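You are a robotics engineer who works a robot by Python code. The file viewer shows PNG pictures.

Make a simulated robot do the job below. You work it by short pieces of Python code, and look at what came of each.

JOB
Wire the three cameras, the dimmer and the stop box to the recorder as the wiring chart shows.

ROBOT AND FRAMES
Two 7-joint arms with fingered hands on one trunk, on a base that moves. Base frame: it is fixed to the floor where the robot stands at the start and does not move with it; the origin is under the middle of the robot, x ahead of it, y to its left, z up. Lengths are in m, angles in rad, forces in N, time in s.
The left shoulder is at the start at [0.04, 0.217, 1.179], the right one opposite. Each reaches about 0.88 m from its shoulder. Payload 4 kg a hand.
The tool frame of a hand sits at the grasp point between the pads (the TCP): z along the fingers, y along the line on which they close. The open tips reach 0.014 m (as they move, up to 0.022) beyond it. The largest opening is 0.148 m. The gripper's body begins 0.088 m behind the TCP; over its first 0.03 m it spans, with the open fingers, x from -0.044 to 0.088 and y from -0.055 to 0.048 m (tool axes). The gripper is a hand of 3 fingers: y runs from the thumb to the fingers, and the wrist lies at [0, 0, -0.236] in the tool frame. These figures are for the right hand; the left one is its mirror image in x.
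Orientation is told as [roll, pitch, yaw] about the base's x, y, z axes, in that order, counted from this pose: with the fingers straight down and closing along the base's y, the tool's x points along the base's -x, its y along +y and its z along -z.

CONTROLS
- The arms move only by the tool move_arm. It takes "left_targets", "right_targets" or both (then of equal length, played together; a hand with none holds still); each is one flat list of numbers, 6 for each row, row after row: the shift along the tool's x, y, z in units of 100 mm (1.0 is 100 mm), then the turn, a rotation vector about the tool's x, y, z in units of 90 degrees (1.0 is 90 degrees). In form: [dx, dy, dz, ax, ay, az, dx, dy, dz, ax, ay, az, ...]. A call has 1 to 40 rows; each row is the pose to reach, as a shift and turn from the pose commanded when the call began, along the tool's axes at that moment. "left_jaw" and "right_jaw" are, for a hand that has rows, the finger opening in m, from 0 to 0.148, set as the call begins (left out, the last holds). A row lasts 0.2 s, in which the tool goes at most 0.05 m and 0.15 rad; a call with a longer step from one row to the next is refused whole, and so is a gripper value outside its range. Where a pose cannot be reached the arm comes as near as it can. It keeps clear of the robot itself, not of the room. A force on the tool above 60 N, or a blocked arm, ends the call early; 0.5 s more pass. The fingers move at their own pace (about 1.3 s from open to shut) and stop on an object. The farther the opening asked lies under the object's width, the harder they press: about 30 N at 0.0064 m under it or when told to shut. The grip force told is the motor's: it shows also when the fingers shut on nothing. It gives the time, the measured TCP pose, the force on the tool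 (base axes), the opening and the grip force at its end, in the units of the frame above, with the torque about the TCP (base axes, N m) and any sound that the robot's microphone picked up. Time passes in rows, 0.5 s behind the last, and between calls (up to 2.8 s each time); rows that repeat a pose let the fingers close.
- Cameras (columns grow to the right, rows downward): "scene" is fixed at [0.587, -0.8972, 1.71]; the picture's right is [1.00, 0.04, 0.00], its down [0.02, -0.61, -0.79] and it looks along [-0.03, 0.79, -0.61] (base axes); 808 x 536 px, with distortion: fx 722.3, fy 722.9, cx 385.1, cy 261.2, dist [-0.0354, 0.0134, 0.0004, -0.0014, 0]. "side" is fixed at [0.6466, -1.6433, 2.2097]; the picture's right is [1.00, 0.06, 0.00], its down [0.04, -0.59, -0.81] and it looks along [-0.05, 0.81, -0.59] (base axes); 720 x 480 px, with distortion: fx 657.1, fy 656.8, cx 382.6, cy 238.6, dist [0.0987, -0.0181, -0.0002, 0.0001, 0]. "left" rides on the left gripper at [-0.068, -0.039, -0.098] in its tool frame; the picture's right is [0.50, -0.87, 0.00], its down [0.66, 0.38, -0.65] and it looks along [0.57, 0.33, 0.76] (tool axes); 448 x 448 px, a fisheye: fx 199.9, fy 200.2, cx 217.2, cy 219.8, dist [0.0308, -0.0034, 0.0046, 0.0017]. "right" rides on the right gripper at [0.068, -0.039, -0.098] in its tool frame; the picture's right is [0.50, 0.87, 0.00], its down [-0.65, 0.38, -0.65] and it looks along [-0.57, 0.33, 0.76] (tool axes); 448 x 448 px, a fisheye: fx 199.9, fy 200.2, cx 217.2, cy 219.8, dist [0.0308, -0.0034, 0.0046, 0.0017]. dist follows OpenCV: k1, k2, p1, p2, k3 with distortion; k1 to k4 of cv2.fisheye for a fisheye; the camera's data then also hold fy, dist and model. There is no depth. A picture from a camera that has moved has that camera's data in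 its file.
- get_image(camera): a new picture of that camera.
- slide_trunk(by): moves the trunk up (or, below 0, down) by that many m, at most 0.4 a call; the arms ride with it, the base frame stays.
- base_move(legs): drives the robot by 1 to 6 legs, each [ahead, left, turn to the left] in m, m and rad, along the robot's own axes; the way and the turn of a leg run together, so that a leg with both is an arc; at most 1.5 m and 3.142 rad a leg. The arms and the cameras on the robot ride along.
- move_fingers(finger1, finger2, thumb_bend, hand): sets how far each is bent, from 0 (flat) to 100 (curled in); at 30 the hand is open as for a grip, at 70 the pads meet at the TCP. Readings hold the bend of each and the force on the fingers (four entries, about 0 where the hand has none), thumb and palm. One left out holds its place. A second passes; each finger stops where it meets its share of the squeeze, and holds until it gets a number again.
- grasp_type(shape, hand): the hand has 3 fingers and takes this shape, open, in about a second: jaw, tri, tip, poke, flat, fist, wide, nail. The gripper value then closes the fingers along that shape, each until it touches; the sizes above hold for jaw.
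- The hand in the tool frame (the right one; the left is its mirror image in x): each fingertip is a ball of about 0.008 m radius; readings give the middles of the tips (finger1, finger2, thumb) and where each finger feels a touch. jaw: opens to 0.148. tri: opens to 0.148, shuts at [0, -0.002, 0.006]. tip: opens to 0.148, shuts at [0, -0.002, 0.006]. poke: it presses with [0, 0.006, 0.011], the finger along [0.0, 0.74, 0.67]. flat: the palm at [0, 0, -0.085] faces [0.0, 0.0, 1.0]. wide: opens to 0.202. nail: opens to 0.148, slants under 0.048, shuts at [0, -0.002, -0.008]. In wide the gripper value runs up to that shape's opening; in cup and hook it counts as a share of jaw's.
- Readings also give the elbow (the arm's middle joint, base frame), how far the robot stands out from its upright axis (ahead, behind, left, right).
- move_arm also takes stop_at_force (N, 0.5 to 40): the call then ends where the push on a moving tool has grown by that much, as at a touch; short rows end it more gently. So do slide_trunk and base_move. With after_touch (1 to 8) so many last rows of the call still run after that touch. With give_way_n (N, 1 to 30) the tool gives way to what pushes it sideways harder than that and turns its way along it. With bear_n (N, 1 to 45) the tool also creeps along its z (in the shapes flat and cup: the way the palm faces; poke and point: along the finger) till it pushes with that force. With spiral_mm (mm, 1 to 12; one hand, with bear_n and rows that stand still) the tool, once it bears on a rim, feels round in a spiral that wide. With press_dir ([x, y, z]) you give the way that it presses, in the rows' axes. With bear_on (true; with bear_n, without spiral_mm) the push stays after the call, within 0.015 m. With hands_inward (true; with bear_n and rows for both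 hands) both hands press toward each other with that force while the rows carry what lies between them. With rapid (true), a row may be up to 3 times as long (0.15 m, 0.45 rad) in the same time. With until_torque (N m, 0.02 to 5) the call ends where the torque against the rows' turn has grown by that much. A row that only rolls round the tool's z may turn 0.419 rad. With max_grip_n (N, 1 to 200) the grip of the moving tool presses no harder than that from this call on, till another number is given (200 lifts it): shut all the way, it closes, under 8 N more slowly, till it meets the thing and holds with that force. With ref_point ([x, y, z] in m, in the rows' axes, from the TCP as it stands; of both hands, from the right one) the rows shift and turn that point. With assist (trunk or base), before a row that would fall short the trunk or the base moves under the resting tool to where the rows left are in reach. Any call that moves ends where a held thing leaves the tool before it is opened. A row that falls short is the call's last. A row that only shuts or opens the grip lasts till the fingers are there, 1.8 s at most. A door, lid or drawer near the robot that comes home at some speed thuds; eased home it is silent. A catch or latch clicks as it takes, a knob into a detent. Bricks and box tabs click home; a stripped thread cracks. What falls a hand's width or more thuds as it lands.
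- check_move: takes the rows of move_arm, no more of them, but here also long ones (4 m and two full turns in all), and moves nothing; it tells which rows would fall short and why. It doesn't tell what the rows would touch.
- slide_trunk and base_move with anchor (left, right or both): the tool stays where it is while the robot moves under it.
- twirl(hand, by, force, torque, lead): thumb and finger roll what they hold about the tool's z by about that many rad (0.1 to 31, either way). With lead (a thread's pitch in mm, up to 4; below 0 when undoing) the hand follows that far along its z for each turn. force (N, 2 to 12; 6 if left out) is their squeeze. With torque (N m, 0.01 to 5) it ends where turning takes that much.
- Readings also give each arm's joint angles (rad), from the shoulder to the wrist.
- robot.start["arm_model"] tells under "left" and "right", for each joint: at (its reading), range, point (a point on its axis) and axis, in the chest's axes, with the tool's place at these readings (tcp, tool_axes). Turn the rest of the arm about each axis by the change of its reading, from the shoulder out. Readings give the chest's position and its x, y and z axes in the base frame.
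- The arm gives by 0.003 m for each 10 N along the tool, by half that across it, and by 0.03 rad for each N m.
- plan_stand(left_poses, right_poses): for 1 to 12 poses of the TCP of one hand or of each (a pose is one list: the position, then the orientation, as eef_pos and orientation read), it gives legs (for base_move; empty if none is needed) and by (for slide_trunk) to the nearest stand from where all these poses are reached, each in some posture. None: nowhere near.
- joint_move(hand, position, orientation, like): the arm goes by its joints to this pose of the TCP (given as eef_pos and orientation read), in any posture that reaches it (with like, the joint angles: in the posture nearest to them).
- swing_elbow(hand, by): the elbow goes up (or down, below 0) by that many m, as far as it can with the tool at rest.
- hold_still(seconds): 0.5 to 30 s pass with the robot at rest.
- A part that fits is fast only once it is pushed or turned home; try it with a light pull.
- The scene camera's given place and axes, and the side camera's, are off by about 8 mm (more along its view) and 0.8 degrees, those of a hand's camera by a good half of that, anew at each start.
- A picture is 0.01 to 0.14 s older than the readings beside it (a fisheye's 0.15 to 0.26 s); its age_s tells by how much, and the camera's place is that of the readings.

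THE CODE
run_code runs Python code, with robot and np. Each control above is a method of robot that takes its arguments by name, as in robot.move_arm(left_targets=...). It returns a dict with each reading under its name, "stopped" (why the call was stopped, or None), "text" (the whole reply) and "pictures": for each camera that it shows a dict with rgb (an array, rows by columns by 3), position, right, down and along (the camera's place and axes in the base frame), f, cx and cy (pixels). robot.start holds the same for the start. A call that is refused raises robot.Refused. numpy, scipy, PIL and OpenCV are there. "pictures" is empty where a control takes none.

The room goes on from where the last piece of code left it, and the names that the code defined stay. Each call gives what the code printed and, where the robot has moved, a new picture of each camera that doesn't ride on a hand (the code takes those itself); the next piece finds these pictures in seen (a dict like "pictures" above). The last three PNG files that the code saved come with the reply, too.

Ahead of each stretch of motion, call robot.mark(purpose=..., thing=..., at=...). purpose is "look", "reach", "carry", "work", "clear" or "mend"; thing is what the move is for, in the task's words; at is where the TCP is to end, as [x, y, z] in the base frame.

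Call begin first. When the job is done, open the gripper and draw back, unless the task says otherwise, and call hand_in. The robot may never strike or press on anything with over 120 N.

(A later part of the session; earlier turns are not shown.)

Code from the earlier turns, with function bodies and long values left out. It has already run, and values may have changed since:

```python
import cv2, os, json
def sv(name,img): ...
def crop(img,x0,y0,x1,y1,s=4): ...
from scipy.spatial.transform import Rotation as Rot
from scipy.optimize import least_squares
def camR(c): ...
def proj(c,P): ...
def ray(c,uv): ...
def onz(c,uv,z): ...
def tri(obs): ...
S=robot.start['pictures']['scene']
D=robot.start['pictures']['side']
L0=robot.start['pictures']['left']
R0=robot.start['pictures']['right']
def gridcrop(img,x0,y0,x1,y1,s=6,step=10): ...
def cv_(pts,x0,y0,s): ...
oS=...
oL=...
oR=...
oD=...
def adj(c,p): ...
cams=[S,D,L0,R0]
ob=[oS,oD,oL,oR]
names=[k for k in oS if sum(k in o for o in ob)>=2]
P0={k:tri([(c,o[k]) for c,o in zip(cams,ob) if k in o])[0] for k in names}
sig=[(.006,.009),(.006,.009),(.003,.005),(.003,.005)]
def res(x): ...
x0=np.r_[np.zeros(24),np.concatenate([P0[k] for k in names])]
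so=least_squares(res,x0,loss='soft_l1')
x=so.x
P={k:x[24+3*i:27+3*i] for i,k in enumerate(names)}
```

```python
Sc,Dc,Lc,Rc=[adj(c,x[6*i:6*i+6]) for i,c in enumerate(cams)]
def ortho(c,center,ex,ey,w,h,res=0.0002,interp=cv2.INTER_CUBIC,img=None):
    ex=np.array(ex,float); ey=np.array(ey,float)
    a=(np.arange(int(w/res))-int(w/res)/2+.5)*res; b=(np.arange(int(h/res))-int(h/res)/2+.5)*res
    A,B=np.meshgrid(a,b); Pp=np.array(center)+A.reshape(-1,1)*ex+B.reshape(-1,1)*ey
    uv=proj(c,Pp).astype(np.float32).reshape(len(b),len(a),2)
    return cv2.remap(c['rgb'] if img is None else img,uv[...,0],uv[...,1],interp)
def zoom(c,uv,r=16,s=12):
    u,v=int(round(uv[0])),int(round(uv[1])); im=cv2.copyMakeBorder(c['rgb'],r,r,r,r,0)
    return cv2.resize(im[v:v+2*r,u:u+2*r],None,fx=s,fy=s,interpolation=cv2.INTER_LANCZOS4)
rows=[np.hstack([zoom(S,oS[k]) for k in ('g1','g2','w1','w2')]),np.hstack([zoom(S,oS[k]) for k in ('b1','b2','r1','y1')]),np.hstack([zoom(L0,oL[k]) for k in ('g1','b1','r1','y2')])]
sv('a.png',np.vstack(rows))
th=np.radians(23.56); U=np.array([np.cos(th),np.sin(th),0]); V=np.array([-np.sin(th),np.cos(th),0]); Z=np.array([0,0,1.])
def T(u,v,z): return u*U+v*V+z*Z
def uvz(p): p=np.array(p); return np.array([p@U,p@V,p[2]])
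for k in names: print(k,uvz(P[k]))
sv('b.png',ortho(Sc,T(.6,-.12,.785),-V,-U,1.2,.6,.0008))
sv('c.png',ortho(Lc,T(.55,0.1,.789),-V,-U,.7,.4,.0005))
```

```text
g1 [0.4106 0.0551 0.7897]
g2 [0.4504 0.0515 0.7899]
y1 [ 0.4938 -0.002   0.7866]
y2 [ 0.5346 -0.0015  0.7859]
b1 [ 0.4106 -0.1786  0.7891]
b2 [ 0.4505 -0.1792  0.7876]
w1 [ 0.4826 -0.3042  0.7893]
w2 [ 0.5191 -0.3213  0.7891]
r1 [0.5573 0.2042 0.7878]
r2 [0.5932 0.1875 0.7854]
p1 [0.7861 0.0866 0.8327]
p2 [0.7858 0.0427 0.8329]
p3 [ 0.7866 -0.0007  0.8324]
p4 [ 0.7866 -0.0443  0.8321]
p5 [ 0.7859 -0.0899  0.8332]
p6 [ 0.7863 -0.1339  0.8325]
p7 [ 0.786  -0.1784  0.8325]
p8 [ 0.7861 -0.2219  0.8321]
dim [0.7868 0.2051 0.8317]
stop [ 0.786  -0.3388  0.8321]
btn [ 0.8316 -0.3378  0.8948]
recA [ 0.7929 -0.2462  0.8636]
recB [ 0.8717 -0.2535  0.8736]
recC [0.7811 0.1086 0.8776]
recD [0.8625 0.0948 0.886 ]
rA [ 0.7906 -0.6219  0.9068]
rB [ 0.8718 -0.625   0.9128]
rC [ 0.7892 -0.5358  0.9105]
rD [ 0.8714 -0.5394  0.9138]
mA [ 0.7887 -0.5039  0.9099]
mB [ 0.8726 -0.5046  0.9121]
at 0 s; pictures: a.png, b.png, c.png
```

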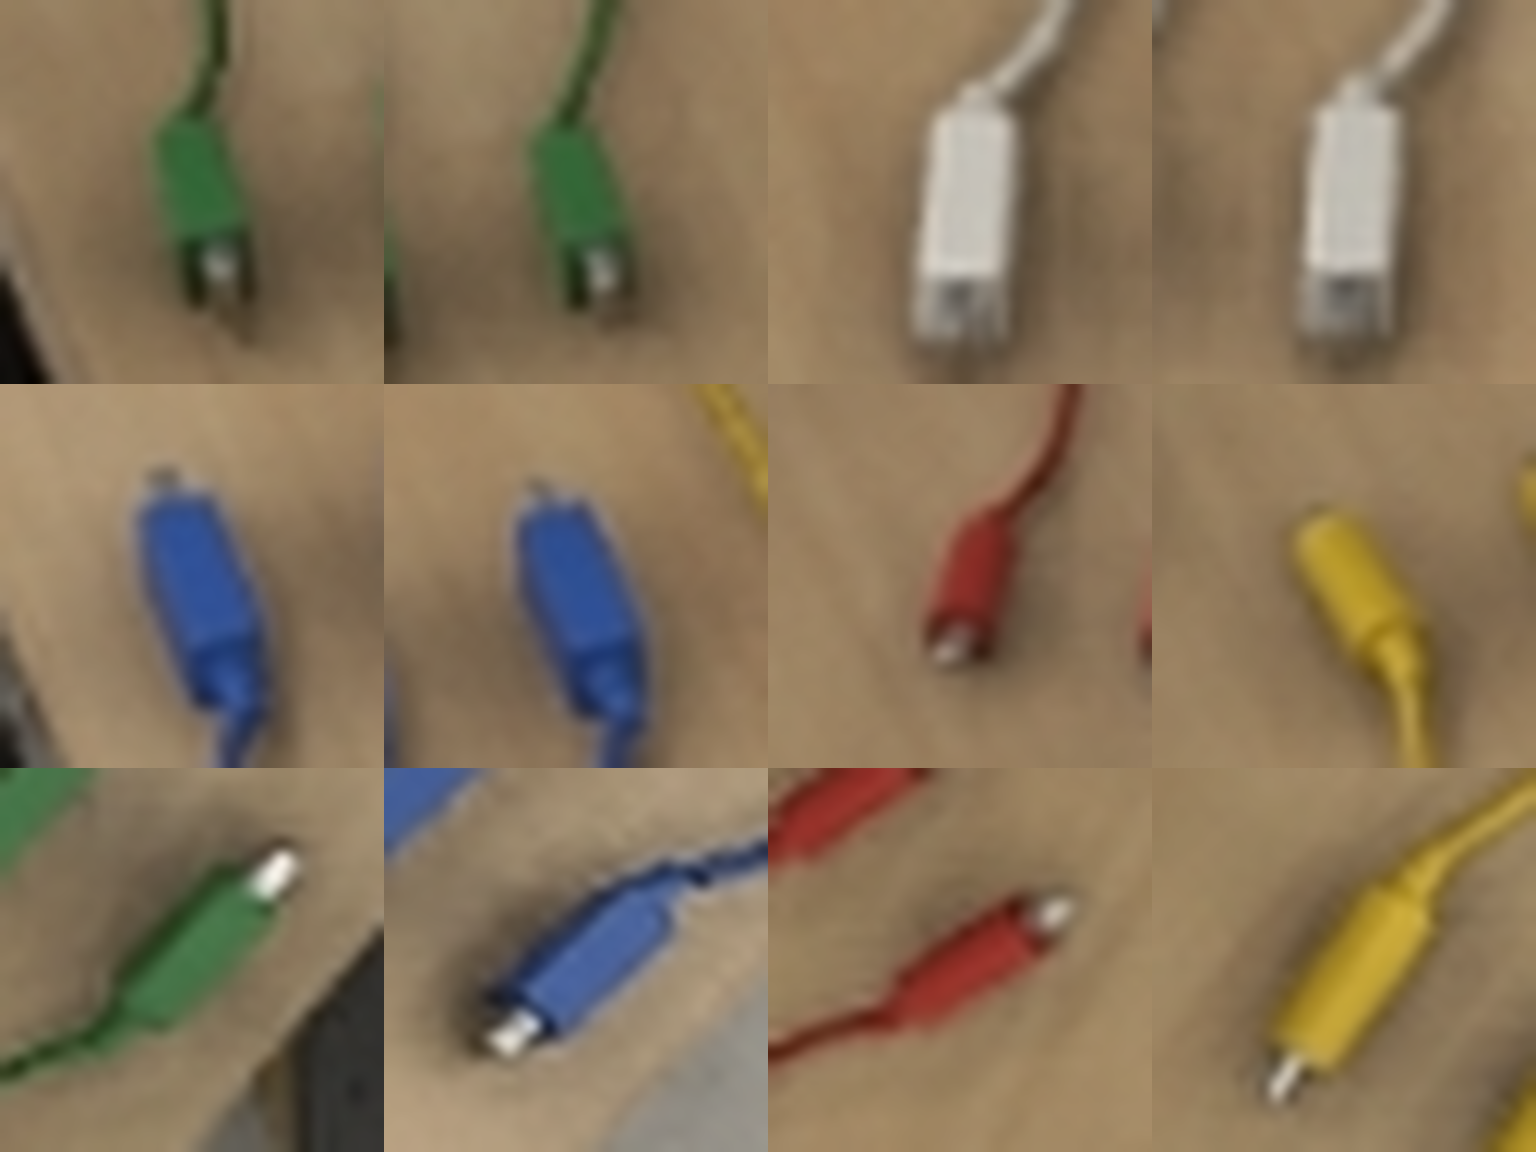

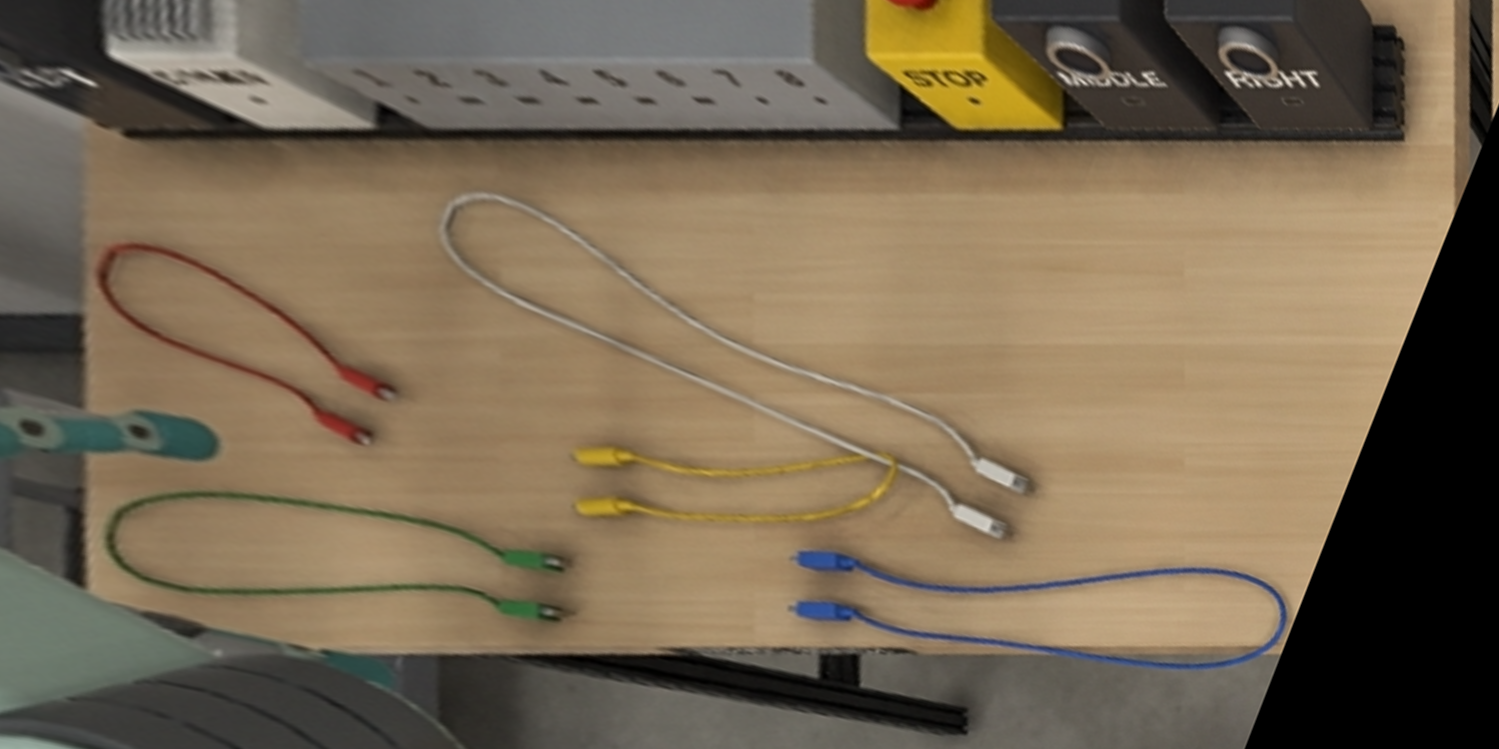

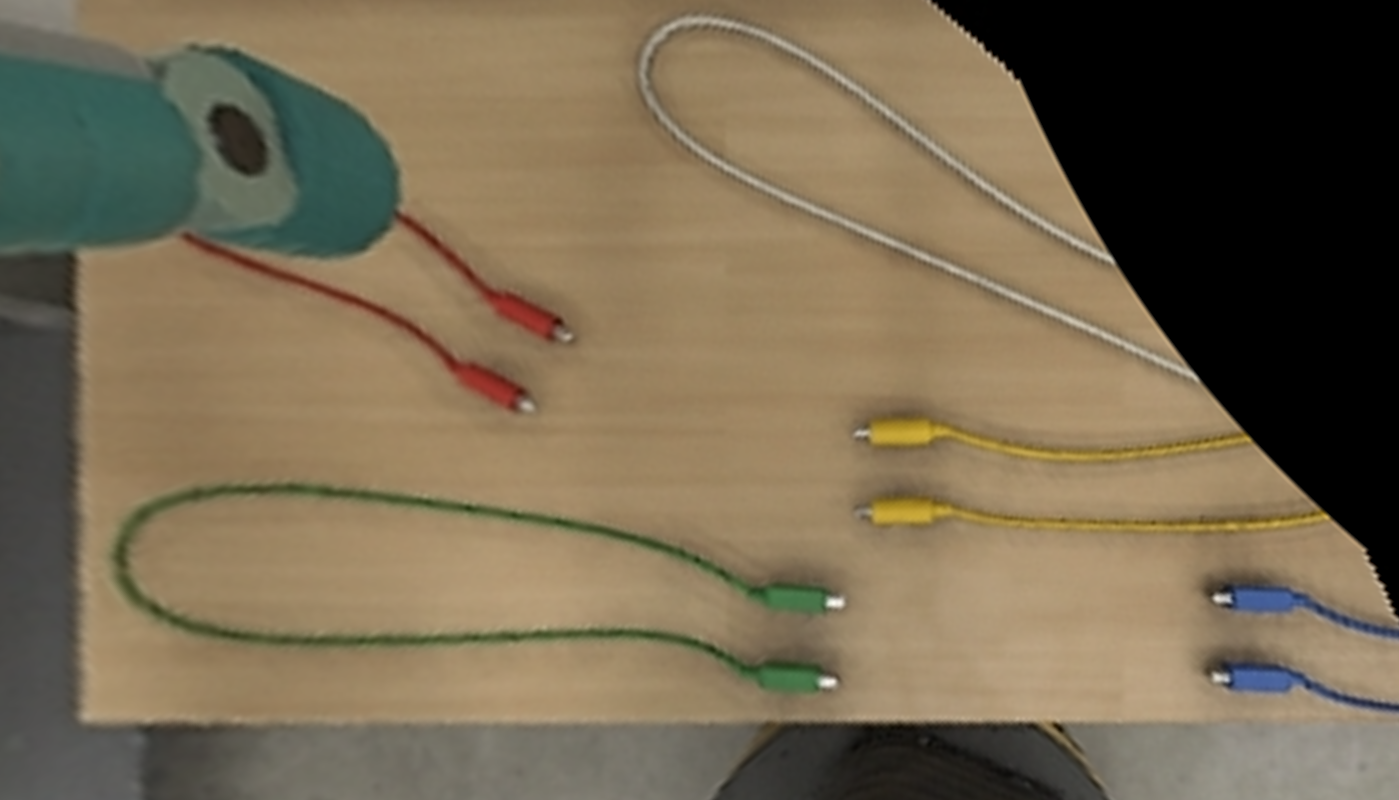

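```python
q=T(.53,-.235,.785)
sv('a.png',np.hstack([zoom(c,proj(cc,q)[0],24,10) for c,cc in ((S,Sc),(D,Dc),(R0,Rc))]))
sv('b.png',ortho(Rc,T(.55,-.15,.785),-V,-U,.6,.4,.0005))
print(robot.start['text'])
print([m for m in dir(robot) if not m.startswith('_')])
```

```text
clock: 0.0
left_eef_pos: [0.3903, 0.2298, 1.1023]
left_orientation: [0.0, 0.0, 0.0]
left_contact_force: [0.0, -0.8, 0.2]
left_torque: [0.0, -0.02, -0.01]
left_grip_width: 0.1482
left_gripper_force: 0.1
left_shape: jaw
left_bend: [30.0, 30.0, 30.0]
left_finger forces: [0.0, 0.0, 0.0, 0.1, 0.1, 0.0]
left_fingertips: [[-0.0713, 0.0405, 0.0062], [0.0705, 0.0413, 0.0064], [-0.0002, -0.0817, 0.006]]
left_joint angles: [1.885, 0.871, -1.403, 2.093, -2.014, 2.279, -1.112]
left_elbow: [0.2825, 0.478, 1.2671]
right_eef_pos: [0.3772, -0.0676, 1.1447]
right_orientation: [0.0, 0.002, 0.0]
right_contact_force: [-0.3, -0.2, -0.5]
right_torque: [0.04, -0.02, 0.02]
right_grip_width: 0.1478
right_gripper_force: 0.1
right_shape: jaw
right_bend: [30.0, 30.0, 30.0]
right_finger forces: [0.0, 0.0, 0.1, 0.0, 0.0, 0.0]
right_fingertips: [[0.0718, 0.0406, 0.0057], [-0.0711, 0.041, 0.0061], [0.0001, -0.0813, 0.0057]]
right_joint angles: [1.89, 0.408, -1.269, 1.955, -1.983, 2.325, 2.367]
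right_elbow: [0.3673, -0.3375, 1.2954]
trunk travel left (down, up): [-0.35, 0.156]
robot x, y, heading: [0.0004, -0.0037, 0.001]
stands out: [0.486, 0.276, 0.546, 0.401]
chest position: [0.0047, 0.0016, 1.1781]
chest axes: [[1.0, 0.0, -0.0042], [0.0, 1.0, -0.0008], [0.0042, 0.0008, 1.0]]
['Refused', 'start']
at 0 s; pictures: a.png, b.png
```

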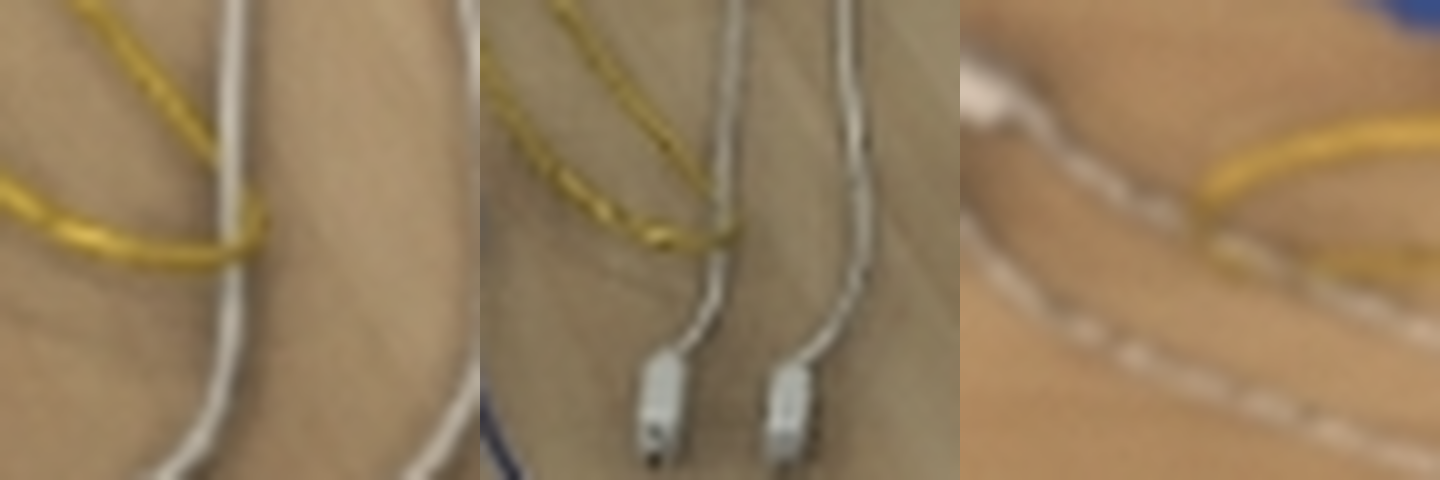

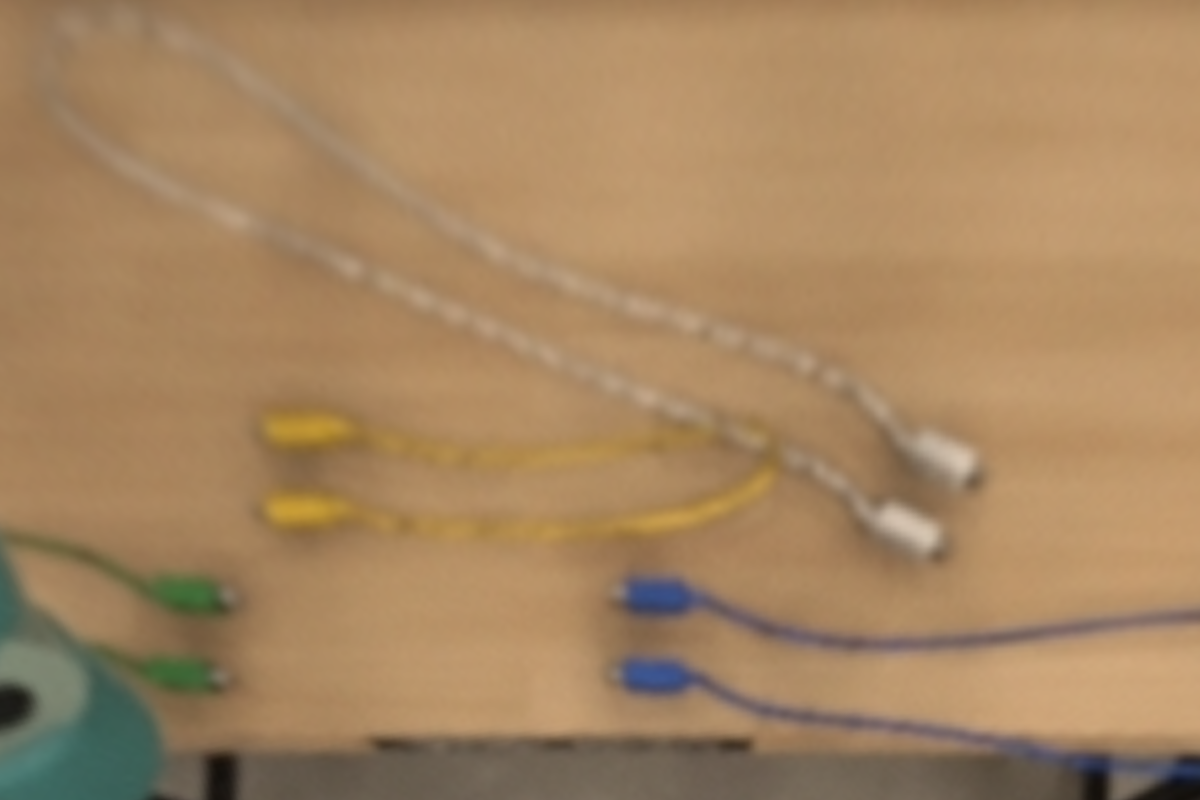

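```python
AM=robot.start['arm_model']
R00=np.diag([-1.,1,-1])
def Rof(o): return Rot.from_euler('xyz',o).as_matrix()@R00
def oof(R): return Rot.from_matrix(R@R00.T).as_euler('xyz')
def fk(h,q,full=False):
    m=AM[h]; R=np.eye(3); t=np.zeros(3); pts=[]; axs=[]
    for i in range(7):
        a=np.array(m['axis'][i]); a=a/np.linalg.norm(a); p=np.array(m['point'][i])
        pts.append(R@p+t); axs.append(R@a)
        Ri=Rot.from_rotvec(a*(q[i]-m['at'][i])).as_matrix()
        t=t+R@(p-Ri@p); R=R@Ri
    tcp=R@np.array(m['tcp'])+t; Rt=R@np.array(m['tool_axes']).T
    return (tcp,Rt,np.array(pts),np.array(axs)) if full else (tcp,Rt)
st=robot.start
for h in('left','right'):
    p,Rt=fk(h,st[h+'_joint angles']); C=np.array(st['chest axes']).T
    print(C@p+st['chest position'],st[h+'_eef_pos'],oof(C@Rt))
# camera in tool frame
def camtool(c,pos,R):
    d=dict(c); d['position']=R.T@(c['position']-pos)
    for k in('right','down','along'): d[k]=R.T@c[k]
    return d
Lt=camtool(L0,np.array(st['left_eef_pos']),Rof(st['left_orientation'])); Rt_=camtool(R0,np.array(st['right_eef_pos']),Rof(st['right_orientation']))
print({k:Lt[k] for k in('position','right','down','along')}); print({k:Rt_[k] for k in('position','right','down','along')})
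im=crop(L0['rgb'],0,0,448,448,3).copy()
for tp in st['left_fingertips']:
    uv=proj(Lt,tp)[0]; d=np.array(tp)-Lt['position']; d/=np.linalg.norm(d); a=np.cross(d,[0,0,1]); a/=np.linalg.norm(a); b=np.cross(d,a)
    cir=proj(Lt,[np.array(tp)+.008*(np.cos(t)*a+np.sin(t)*b) for t in np.linspace(0,6.28,30)])
    cv2.polylines(im,[((cir+.5)*3).astype(np.int32)],True,(255,0,255),1)
sv('a.png',im)
# thumb joints: plane x=-0.01
for uv in [(185,685),(127,425),(157,329),(172,283)]:
    d=ray(Lt,np.array(uv)/2)[0]
    for xo in(-.01,0):
        t=(xo-Lt['position'][0])/d[0]; print(uv,Lt['position']+t*d)
sv('b.png',np.hstack([crop(S['rgb'],250,30,370,210,6),crop(D['rgb'],300,110,380,230,9)]))
```

```text
[0.3861 0.2287 1.1056] [0.3903, 0.2298, 1.1023] [-0.0014 -0.0057 -0.0005]
[ 0.3716 -0.0685  1.1464] [0.3772, -0.0676, 1.1447] [ 0.0008 -0.002  -0.0011]
{'position': array([-0.0698, -0.0407, -0.0967]), 'right': array([ 0.4992, -0.8665, -0.0013]), 'down': array([ 0.6567,  0.3792, -0.6519]), 'along': array([0.5654, 0.3245, 0.7584])}
{'position': array([ 0.0697, -0.0393, -0.0965]), 'right': array([0.4998, 0.8661, 0.0006]), 'down': array([-0.6547,  0.3783, -0.6544]), 'along': array([-0.567 ,  0.3266,  0.7562])}
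(185, 685) [-0.01    0.0763 -0.0763]
(185, 685) [ 0.      0.0959 -0.0728]
(127, 425) [-0.01    0.9863  0.6236]
(127, 425) [0.    1.158 0.744]
(157, 329) [-0.01   -0.7986 -0.8972]
(157, 329) [ 0.     -0.9253 -1.0311]
(172, 283) [-0.01   -0.3777 -0.5272]
(172, 283) [ 0.     -0.4341 -0.5992]
at 0 s; pictures: a.png, b.png
```

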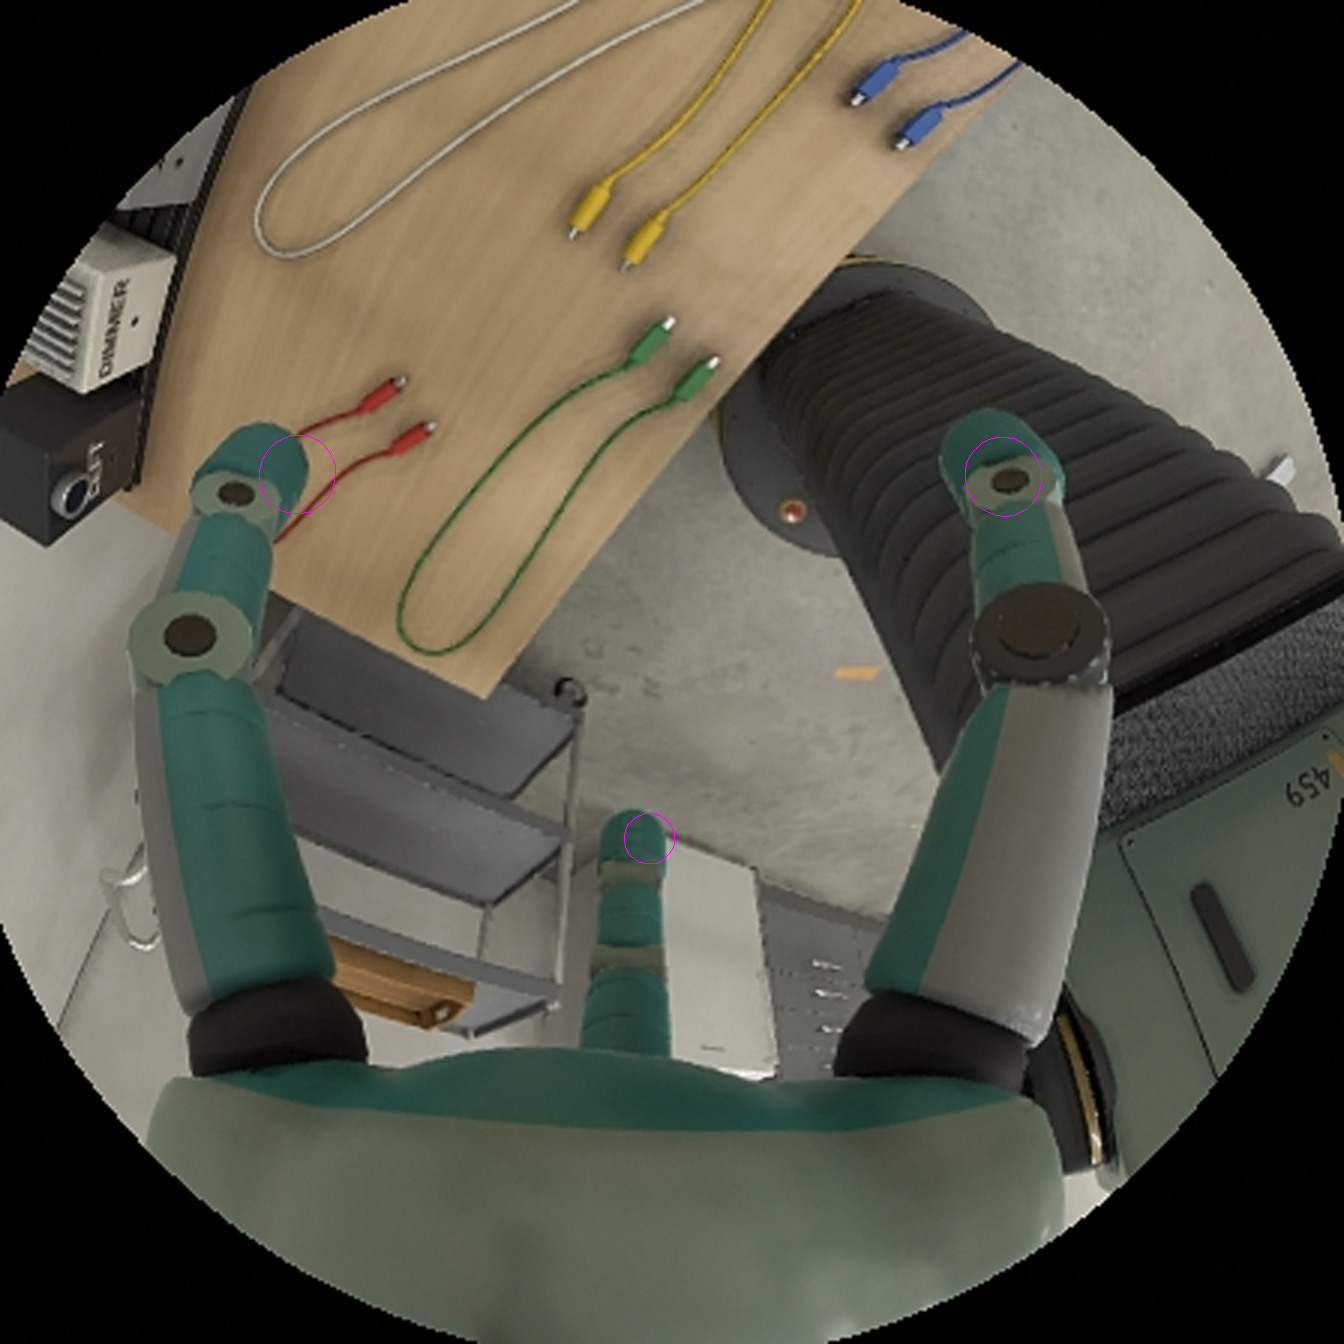

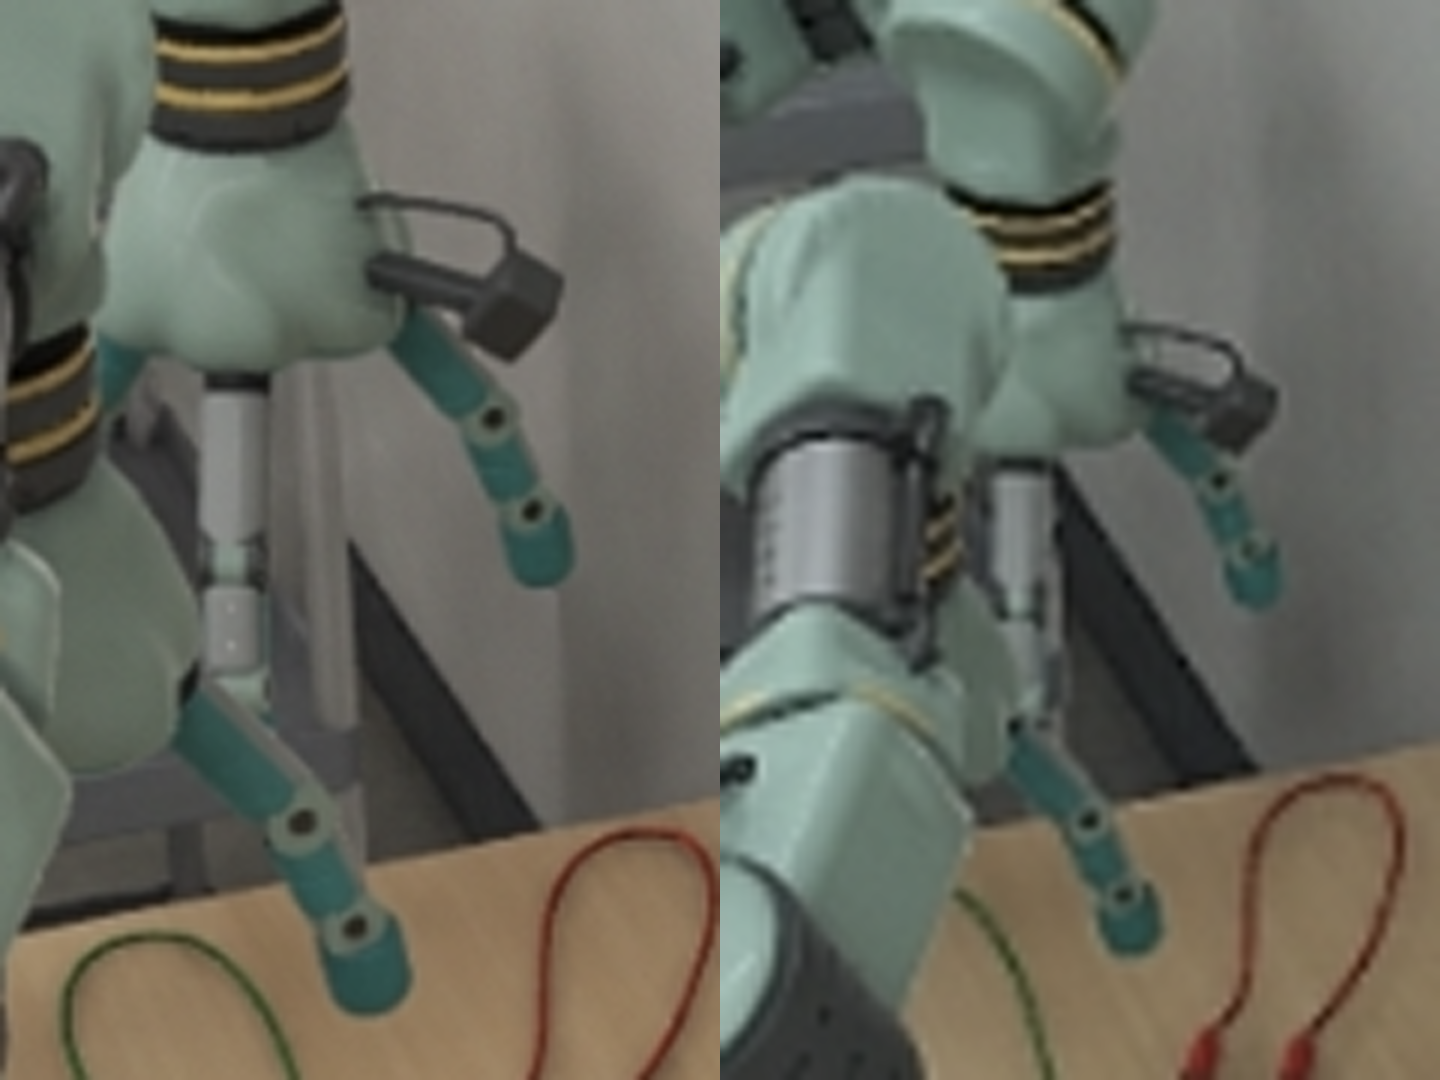

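```python
E={'left':np.array([np.sqrt(3)/2,.5,0]),'right':np.array([-np.sqrt(3)/2,.5,0])}
ALPHA=np.radians(42)
def gripR(h,az,al=None,roll=0.):
    al=ALPHA if al is None else al
    f=np.array([np.cos(az),np.sin(az),0]); eb=np.cos(al)*f+np.sin(al)*Z; zb=np.sin(al)*f-np.cos(al)*Z
    Mt=np.c_[E[h],np.cross(Z,E[h]),Z]; Mb=np.c_[eb,np.cross(zb,eb),zb]
    return Rot.from_rotvec(f*roll).as_matrix()@Mb@Mt.T
def pinch_t(h): return -0.0085*E[h]+0.009*Z
def gpose(h,p,az,al=None):
    R=gripR(h,az,al); return np.array(p)-R@pinch_t(h),R
def ik_step(h,q,p,R,it=30):
    rg=np.array(AM[h]['range']); q=np.array(q,float)
    for _ in range(it):
        t,Rt,pts,axs=fk(h,q,True)
        e=np.r_[p-t,Rot.from_matrix(R@Rt.T).as_rotvec()*.3]
        if np.linalg.norm(e)<2e-4: break
        J=np.r_[np.cross(axs,t-pts).T,axs.T*.3]
        mid=rg.mean(1); hr=(rg[:,1]-rg[:,0])/2; s=(q-mid)/hr
        W=np.diag(1/(1+8*s**8)); Ji=W@J.T@np.linalg.inv(J@W@J.T+1e-4*np.eye(6))
        dq=Ji@e+(np.eye(7)-Ji@J)@(-0.02*s**5); dq*=min(1,.2/np.abs(dq).max())
        q=np.clip(q+dq,rg[:,0]+.02,rg[:,1]-.02)
    return q,np.linalg.norm(e)
def tochest(stand,p,R):
    x_,y_,hd,zc=stand; Rz=Rot.from_euler('z',hd).as_matrix()
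    return Rz.T@(p-np.array([x_,y_,zc])),Rz.T@R
def stand_uv(u,v,hd,zc=1.178): p=T(u,v,0); return (p[0],p[1],hd,zc)
def best_ik(h,stand,p,R,n=12,seed=0):
    rng=np.random.default_rng(seed); rg=np.array(AM[h]['range']); pc,Rc_=tochest(stand,p,R); out=[]
    for i in range(n):
        q0=np.array(st[h+'_joint angles']); q0[6]=rng.uniform(-3,3); q0[:4]+=rng.normal(0,.3,4)
        q,e=ik_step(h,q0,pc,Rc_,150)
        if e<1e-3: out.append((np.min(np.minimum(q-rg[:,0],rg[:,1]-q)),q))
    out.sort(key=lambda a:-a[0]); return out
AZU=th; 
socks=dict(LEFT=.322,dim=.205,p1=.0866,p3=-.001,p4=-.044,p6=-.134,p7=-.178,stop=-.339,mid=-.461,rig=-.579)
for stand in [stand_uv(.08,-.2,0,1.12),stand_uv(.08,-.2,th,1.12)]:
  print(stand)
  for h in('left','right'):
    for k,v in socks.items():
        o=best_ik(h,stand,*gpose(h,T(.765,v,.835),AZU),n=4)
        print(h,k,o[0][1].round(2) if o else None)
    for k,(u,v,az) in dict(r2=(.597,.195,-115),g2=(.45,.06,-92),w2=(.523,-.313,-115),y1=(.494,-.01,90),b2=(.45,-.187,90)).items():
        o=best_ik(h,stand,*gpose(h,T(u,v,.789),AZU+np.radians(az)),n=4)
        print(h,k,o[0][1].round(2) if o else None)
```

```text
(np.float64(0.15327319884134083), np.float64(-0.15135166506167946), 0, 1.12)
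left LEFT [ 1.42  1.65 -1.78  1.36 -1.77  0.57  2.16]
left dim [ 1.66  1.59 -1.99  1.69 -2.38  0.78  2.76]
left p1 [ 0.92  1.4  -1.15  1.88 -2.72  1.16  2.92]
left p3 [ 1.81  1.17 -2.23  1.93 -2.78  1.15 -2.91]
left p4 [ 1.79  1.05 -2.22  1.93 -2.8   1.21 -2.84]
left p6 [ 1.76  0.81 -2.19  1.86 -2.78  1.32 -2.73]
left p7 [ 1.74  0.69 -2.18  1.8  -2.74  1.35 -2.7 ]
left stop [ 1.67  0.27 -2.1   1.42 -2.58  1.38 -2.74]
left mid [ 1.58 -0.1  -2.09  0.84 -2.35  1.3  -2.93]
left rig None
left r2 [ 1.1   1.41 -1.58  0.94 -1.36  1.94 -0.78]
left g2 [ 1.13  1.87 -1.83  2.11 -1.06  0.78  0.3 ]
left w2 [ 1.24  0.79 -1.57  1.83 -1.62  0.94  1.08]
left y1 [ 1.63  0.7  -2.21  2.17 -2.4   2.18 -1.47]
left b2 [ 1.56  0.2  -2.06  1.86 -2.14  2.19 -1.33]
right LEFT None
right dim None
right p1 None
right p3 None
right p4 None
right p6 None
right p7 None
right stop [ 1.39 -0.1  -1.6   0.99 -2.57  1.1   2.71]
right mid [ 1.37  0.11 -1.52  1.02 -2.45  1.01  2.5 ]
right rig [ 1.34  0.22 -1.39  0.83 -2.24  0.94  2.11]
right r2 None
right g2 None
right w2 None
right y1 [ 1.24 -0.3  -1.68  1.31 -1.8   0.94  1.36]
right b2 [ 1.16  0.21 -1.54  1.79 -1.94  1.11  1.28]
(np.float64(0.15327319884134083), np.float64(-0.15135166506167946), np.float64(0.411199571769864), 1.12)
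left LEFT [ 1.35  1.   -1.53  1.05 -1.86  0.76  1.98]
left dim [ 1.37  0.95 -1.57  1.38 -2.32  0.88  2.52]
left p1 [ 1.37  0.79 -1.57  1.54 -2.61  1.11  2.79]
left p3 [ 1.39  0.63 -1.6   1.56 -2.73  1.25  2.92]
left p4 [ 1.71  0.44 -2.15  1.55 -2.54  0.98 -2.89]
left p6 [ 1.69  0.23 -2.13  1.45 -2.52  1.07 -2.85]
left p7 [ 1.68  0.13 -2.12  1.37 -2.49  1.1  -2.85]
left stop [ 1.38 -0.26 -1.59  0.82 -2.82  1.39  2.97]
left mid None
left rig None
left r2 None
left g2 [ 0.79  1.27 -1.11  1.93 -1.51  1.21  0.53]
left w2 [ 1.27  0.24 -1.56  1.42 -1.56  1.18  0.74]
left y1 [ 1.58  0.24 -2.09  1.83 -2.48  2.27 -1.82]
left b2 [ 1.54 -0.23 -2.02  1.51 -2.32  2.34 -1.75]
right LEFT None
right dim None
right p1 None
right p3 None
right p4 [ 1.38 -0.34 -1.6   0.69 -2.78  1.35  2.95]
right p6 [ 1.64 -0.1  -2.09  1.13 -2.4   1.13 -2.92]
right p7 [ 1.66  0.02 -2.1   1.27 -2.45  1.13 -2.88]
right stop [ 1.7   0.41 -2.13  1.53 -2.55  1.01 -2.89]
right mid [ 1.31  0.74 -1.48  1.55 -2.69  1.21  2.77]
right rig [ 1.28  0.91 -1.42  1.43 -2.45  1.    2.53]
right r2 None
right g2 None
right w2 [ 1.53  0.03 -2.02  1.28 -2.28  2.36 -1.83]
right y1 [ 1.26  0.15 -1.64  1.69 -2.11  0.89  1.85]
right b2 [ 1.1   0.66 -1.49  2.13 -2.16  1.    1.67]
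at 0 s; pictures: none, as the robot has not moved
```

```python
def all_ik(h,stand,p,R,n=30,seed=0):
    rng=np.random.default_rng(seed); rg=np.array(AM[h]['range']); pc,Rc_=tochest(stand,p,R); out=[]
    for i in range(n):
        q0=np.array([1.2,1.,-1.4,1.6,0,0,0.]); q0[4:]=rng.uniform(-2.6,2.6,3); q0[:4]+=rng.normal(0,.4,4)
        q,e=ik_step(h,q0,pc,Rc_,80)
        if e<1e-3: out.append((np.min(np.minimum(q-rg[:,0],rg[:,1]-q)),q))
    out.sort(key=lambda a:-a[0]); return out
stand=stand_uv(.08,-.2,0,1.12)
for k,(u,v,z,az) in dict(r2=(.597,.195,.789,-115),g2=(.45,.06,.789,-92),w2=(.523,-.313,.789,-115),y1=(.494,-.01,.789,90),b2=(.45,-.187,.789,90),LEFT=(.765,.32,.835,0),p3=(.765,0,.835,0),stop=(.765,-.339,.835,0)).items():
    o=all_ik('left',stand,*gpose('left',T(u,v,z),AZU+np.radians(az)))
    for sgn in(1,-1):
        oo=[a for a in o if a[1][5]*sgn>0]
        print(k,sgn,[ (round(a[0],2),a[1].round(2)) for a in oo[:2]])
```

```text
r2 1 [(np.float64(0.86), array([ 1.19,  1.41, -1.7 ,  0.94, -1.32,  1.92, -0.79])), (np.float64(0.85), array([ 0.79,  1.4 , -1.15,  0.94, -1.51,  2.01, -0.77]))]
r2 -1 [(np.float64(0.02), array([ 0.4 ,  1.33, -0.52,  0.94,  2.84, -2.18, -2.4 ])), (np.float64(0.02), array([ 0.4 ,  1.33, -0.52,  0.94,  2.84, -2.18, -2.4 ]))]
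g2 1 [(np.float64(0.4), array([ 1.33,  1.89, -1.96,  2.11, -1.16,  0.85,  0.35])), (np.float64(0.4), array([ 1.04,  1.86, -1.76,  2.11, -1.01,  0.75,  0.27]))]
g2 -1 [(np.float64(0.4), array([-0.47,  2.07, -0.82,  2.11, -2.4 , -0.62,  2.43])), (np.float64(0.4), array([ 1.2 ,  1.87, -1.87,  2.11,  2.46, -0.8 , -2.4 ]))]
w2 1 [(np.float64(0.68), array([ 1.43,  0.77, -1.86,  1.83, -1.4 ,  0.74,  1.06])), (np.float64(0.68), array([ 1.38,  0.78, -1.78,  1.83, -1.47,  0.79,  1.07]))]
w2 -1 [(np.float64(0.68), array([ 0.92,  0.74, -1.1 ,  1.83,  1.95, -1.3 , -1.41])), (np.float64(0.68), array([ 1.1 ,  0.78, -1.37,  1.83,  1.98, -1.09, -1.49]))]
y1 1 [(np.float64(0.35), array([ 1.57,  0.73, -2.12,  2.17, -2.49,  2.29, -1.55])), (np.float64(0.3), array([ 1.53,  0.75, -2.06,  2.17, -2.56,  2.37, -1.61]))]
y1 -1 [(np.float64(0.05), array([ 0.31, -0.34,  0.23,  2.17, -0.15, -2.82,  1.14])), (np.float64(0.03), array([ 0.32, -0.37,  0.25,  2.17, -0.25, -2.72,  1.05]))]
b2 1 [(np.float64(0.52), array([ 1.55,  0.21, -2.04,  1.86, -2.16,  2.21, -1.34])), (np.float64(0.4), array([ 1.44,  0.25, -1.9 ,  1.86, -2.4 ,  2.46, -1.49]))]
b2 -1 [(np.float64(0.05), array([ 1.81,  0.01, -2.41,  1.86,  2.47, -1.64,  2.95])), (np.float64(0.03), array([ 1.58,  0.19, -2.08,  1.86,  2.52, -2.14, -2.97]))]
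LEFT 1 [(np.float64(0.83), array([ 1.29,  1.65, -1.67,  1.37, -1.77,  0.56,  2.18])), (np.float64(0.82), array([ 1.31,  1.65, -1.69,  1.37, -1.78,  0.56,  2.18]))]
LEFT -1 [(np.float64(0.92), array([ 1.06,  1.65, -1.47,  1.37,  1.67, -0.53, -0.68])), (np.float64(0.92), array([ 1.04,  1.65, -1.45,  1.37,  1.67, -0.53, -0.68]))]
p3 1 [(np.float64(0.46), array([0.58, 0.06, 0.57, 1.93, 2.28, 2.14, 1.08])), (np.float64(0.13), array([0.4 , 0.55, 0.09, 1.93, 2.73, 2.06, 1.8 ]))]
p3 -1 [(np.float64(0.58), array([ 0.4 ,  0.69, -0.04,  1.93,  1.03, -1.97,  0.17])), (np.float64(0.58), array([ 1.39,  1.23, -1.68,  1.93,  1.03, -1.3 ,  0.72]))]
stop 1 [(np.float64(0.46), array([ 0.87,  0.09, -0.61,  1.42,  2.4 ,  2.06,  2.29])), (np.float64(0.41), array([ 0.83,  0.01, -0.47,  1.42,  2.29,  2.04,  2.18]))]
stop -1 [(np.float64(0.75), array([ 1.31,  0.35, -1.47,  1.42,  1.16, -1.8 ,  1.03])), (np.float64(0.75), array([ 1.29,  0.34, -1.43,  1.42,  1.15, -1.82,  1.01]))]
at 0 s; pictures: none, as the robot has not moved
```

```python
def topview(c,z,u0=-.5,u1=1.1,v0=-1.3,v1=1.3,res=.002):
    im=ortho(c,T((u0+u1)/2,(v0+v1)/2,z),-V,-U,v1-v0,u1-u0,res).copy()
    for u in np.arange(np.ceil(u0*10)/10,u1,.1):
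        y=int((u1-u)/res); cv2.line(im,(0,y),(im.shape[1],y),(255,0,255) if abs(u)<1e-6 else (90,90,255),1); cv2.putText(im,'%.1f'%u,(2,y-2),0,.4,(255,0,255),1)
    for v in np.arange(np.ceil(v0*10)/10,v1,.1):
        x_=int((v1-v)/res); cv2.line(im,(x_,0),(x_,im.shape[0]),(90,90,255),1); cv2.putText(im,'%.1f'%v,(x_+1,12),0,.35,(255,0,255),1)
    return im
sv('a.png',topview(Dc,0.78)); sv('b.png',np.vstack([topview(Rc,0.,u0=-.3,u1=.8),topview(Dc,0.,u0=-.3,u1=.8)])); sv('c.png',topview(Lc,0.))
```

```text
at 0 s; pictures: a.png, b.png, c.png
```

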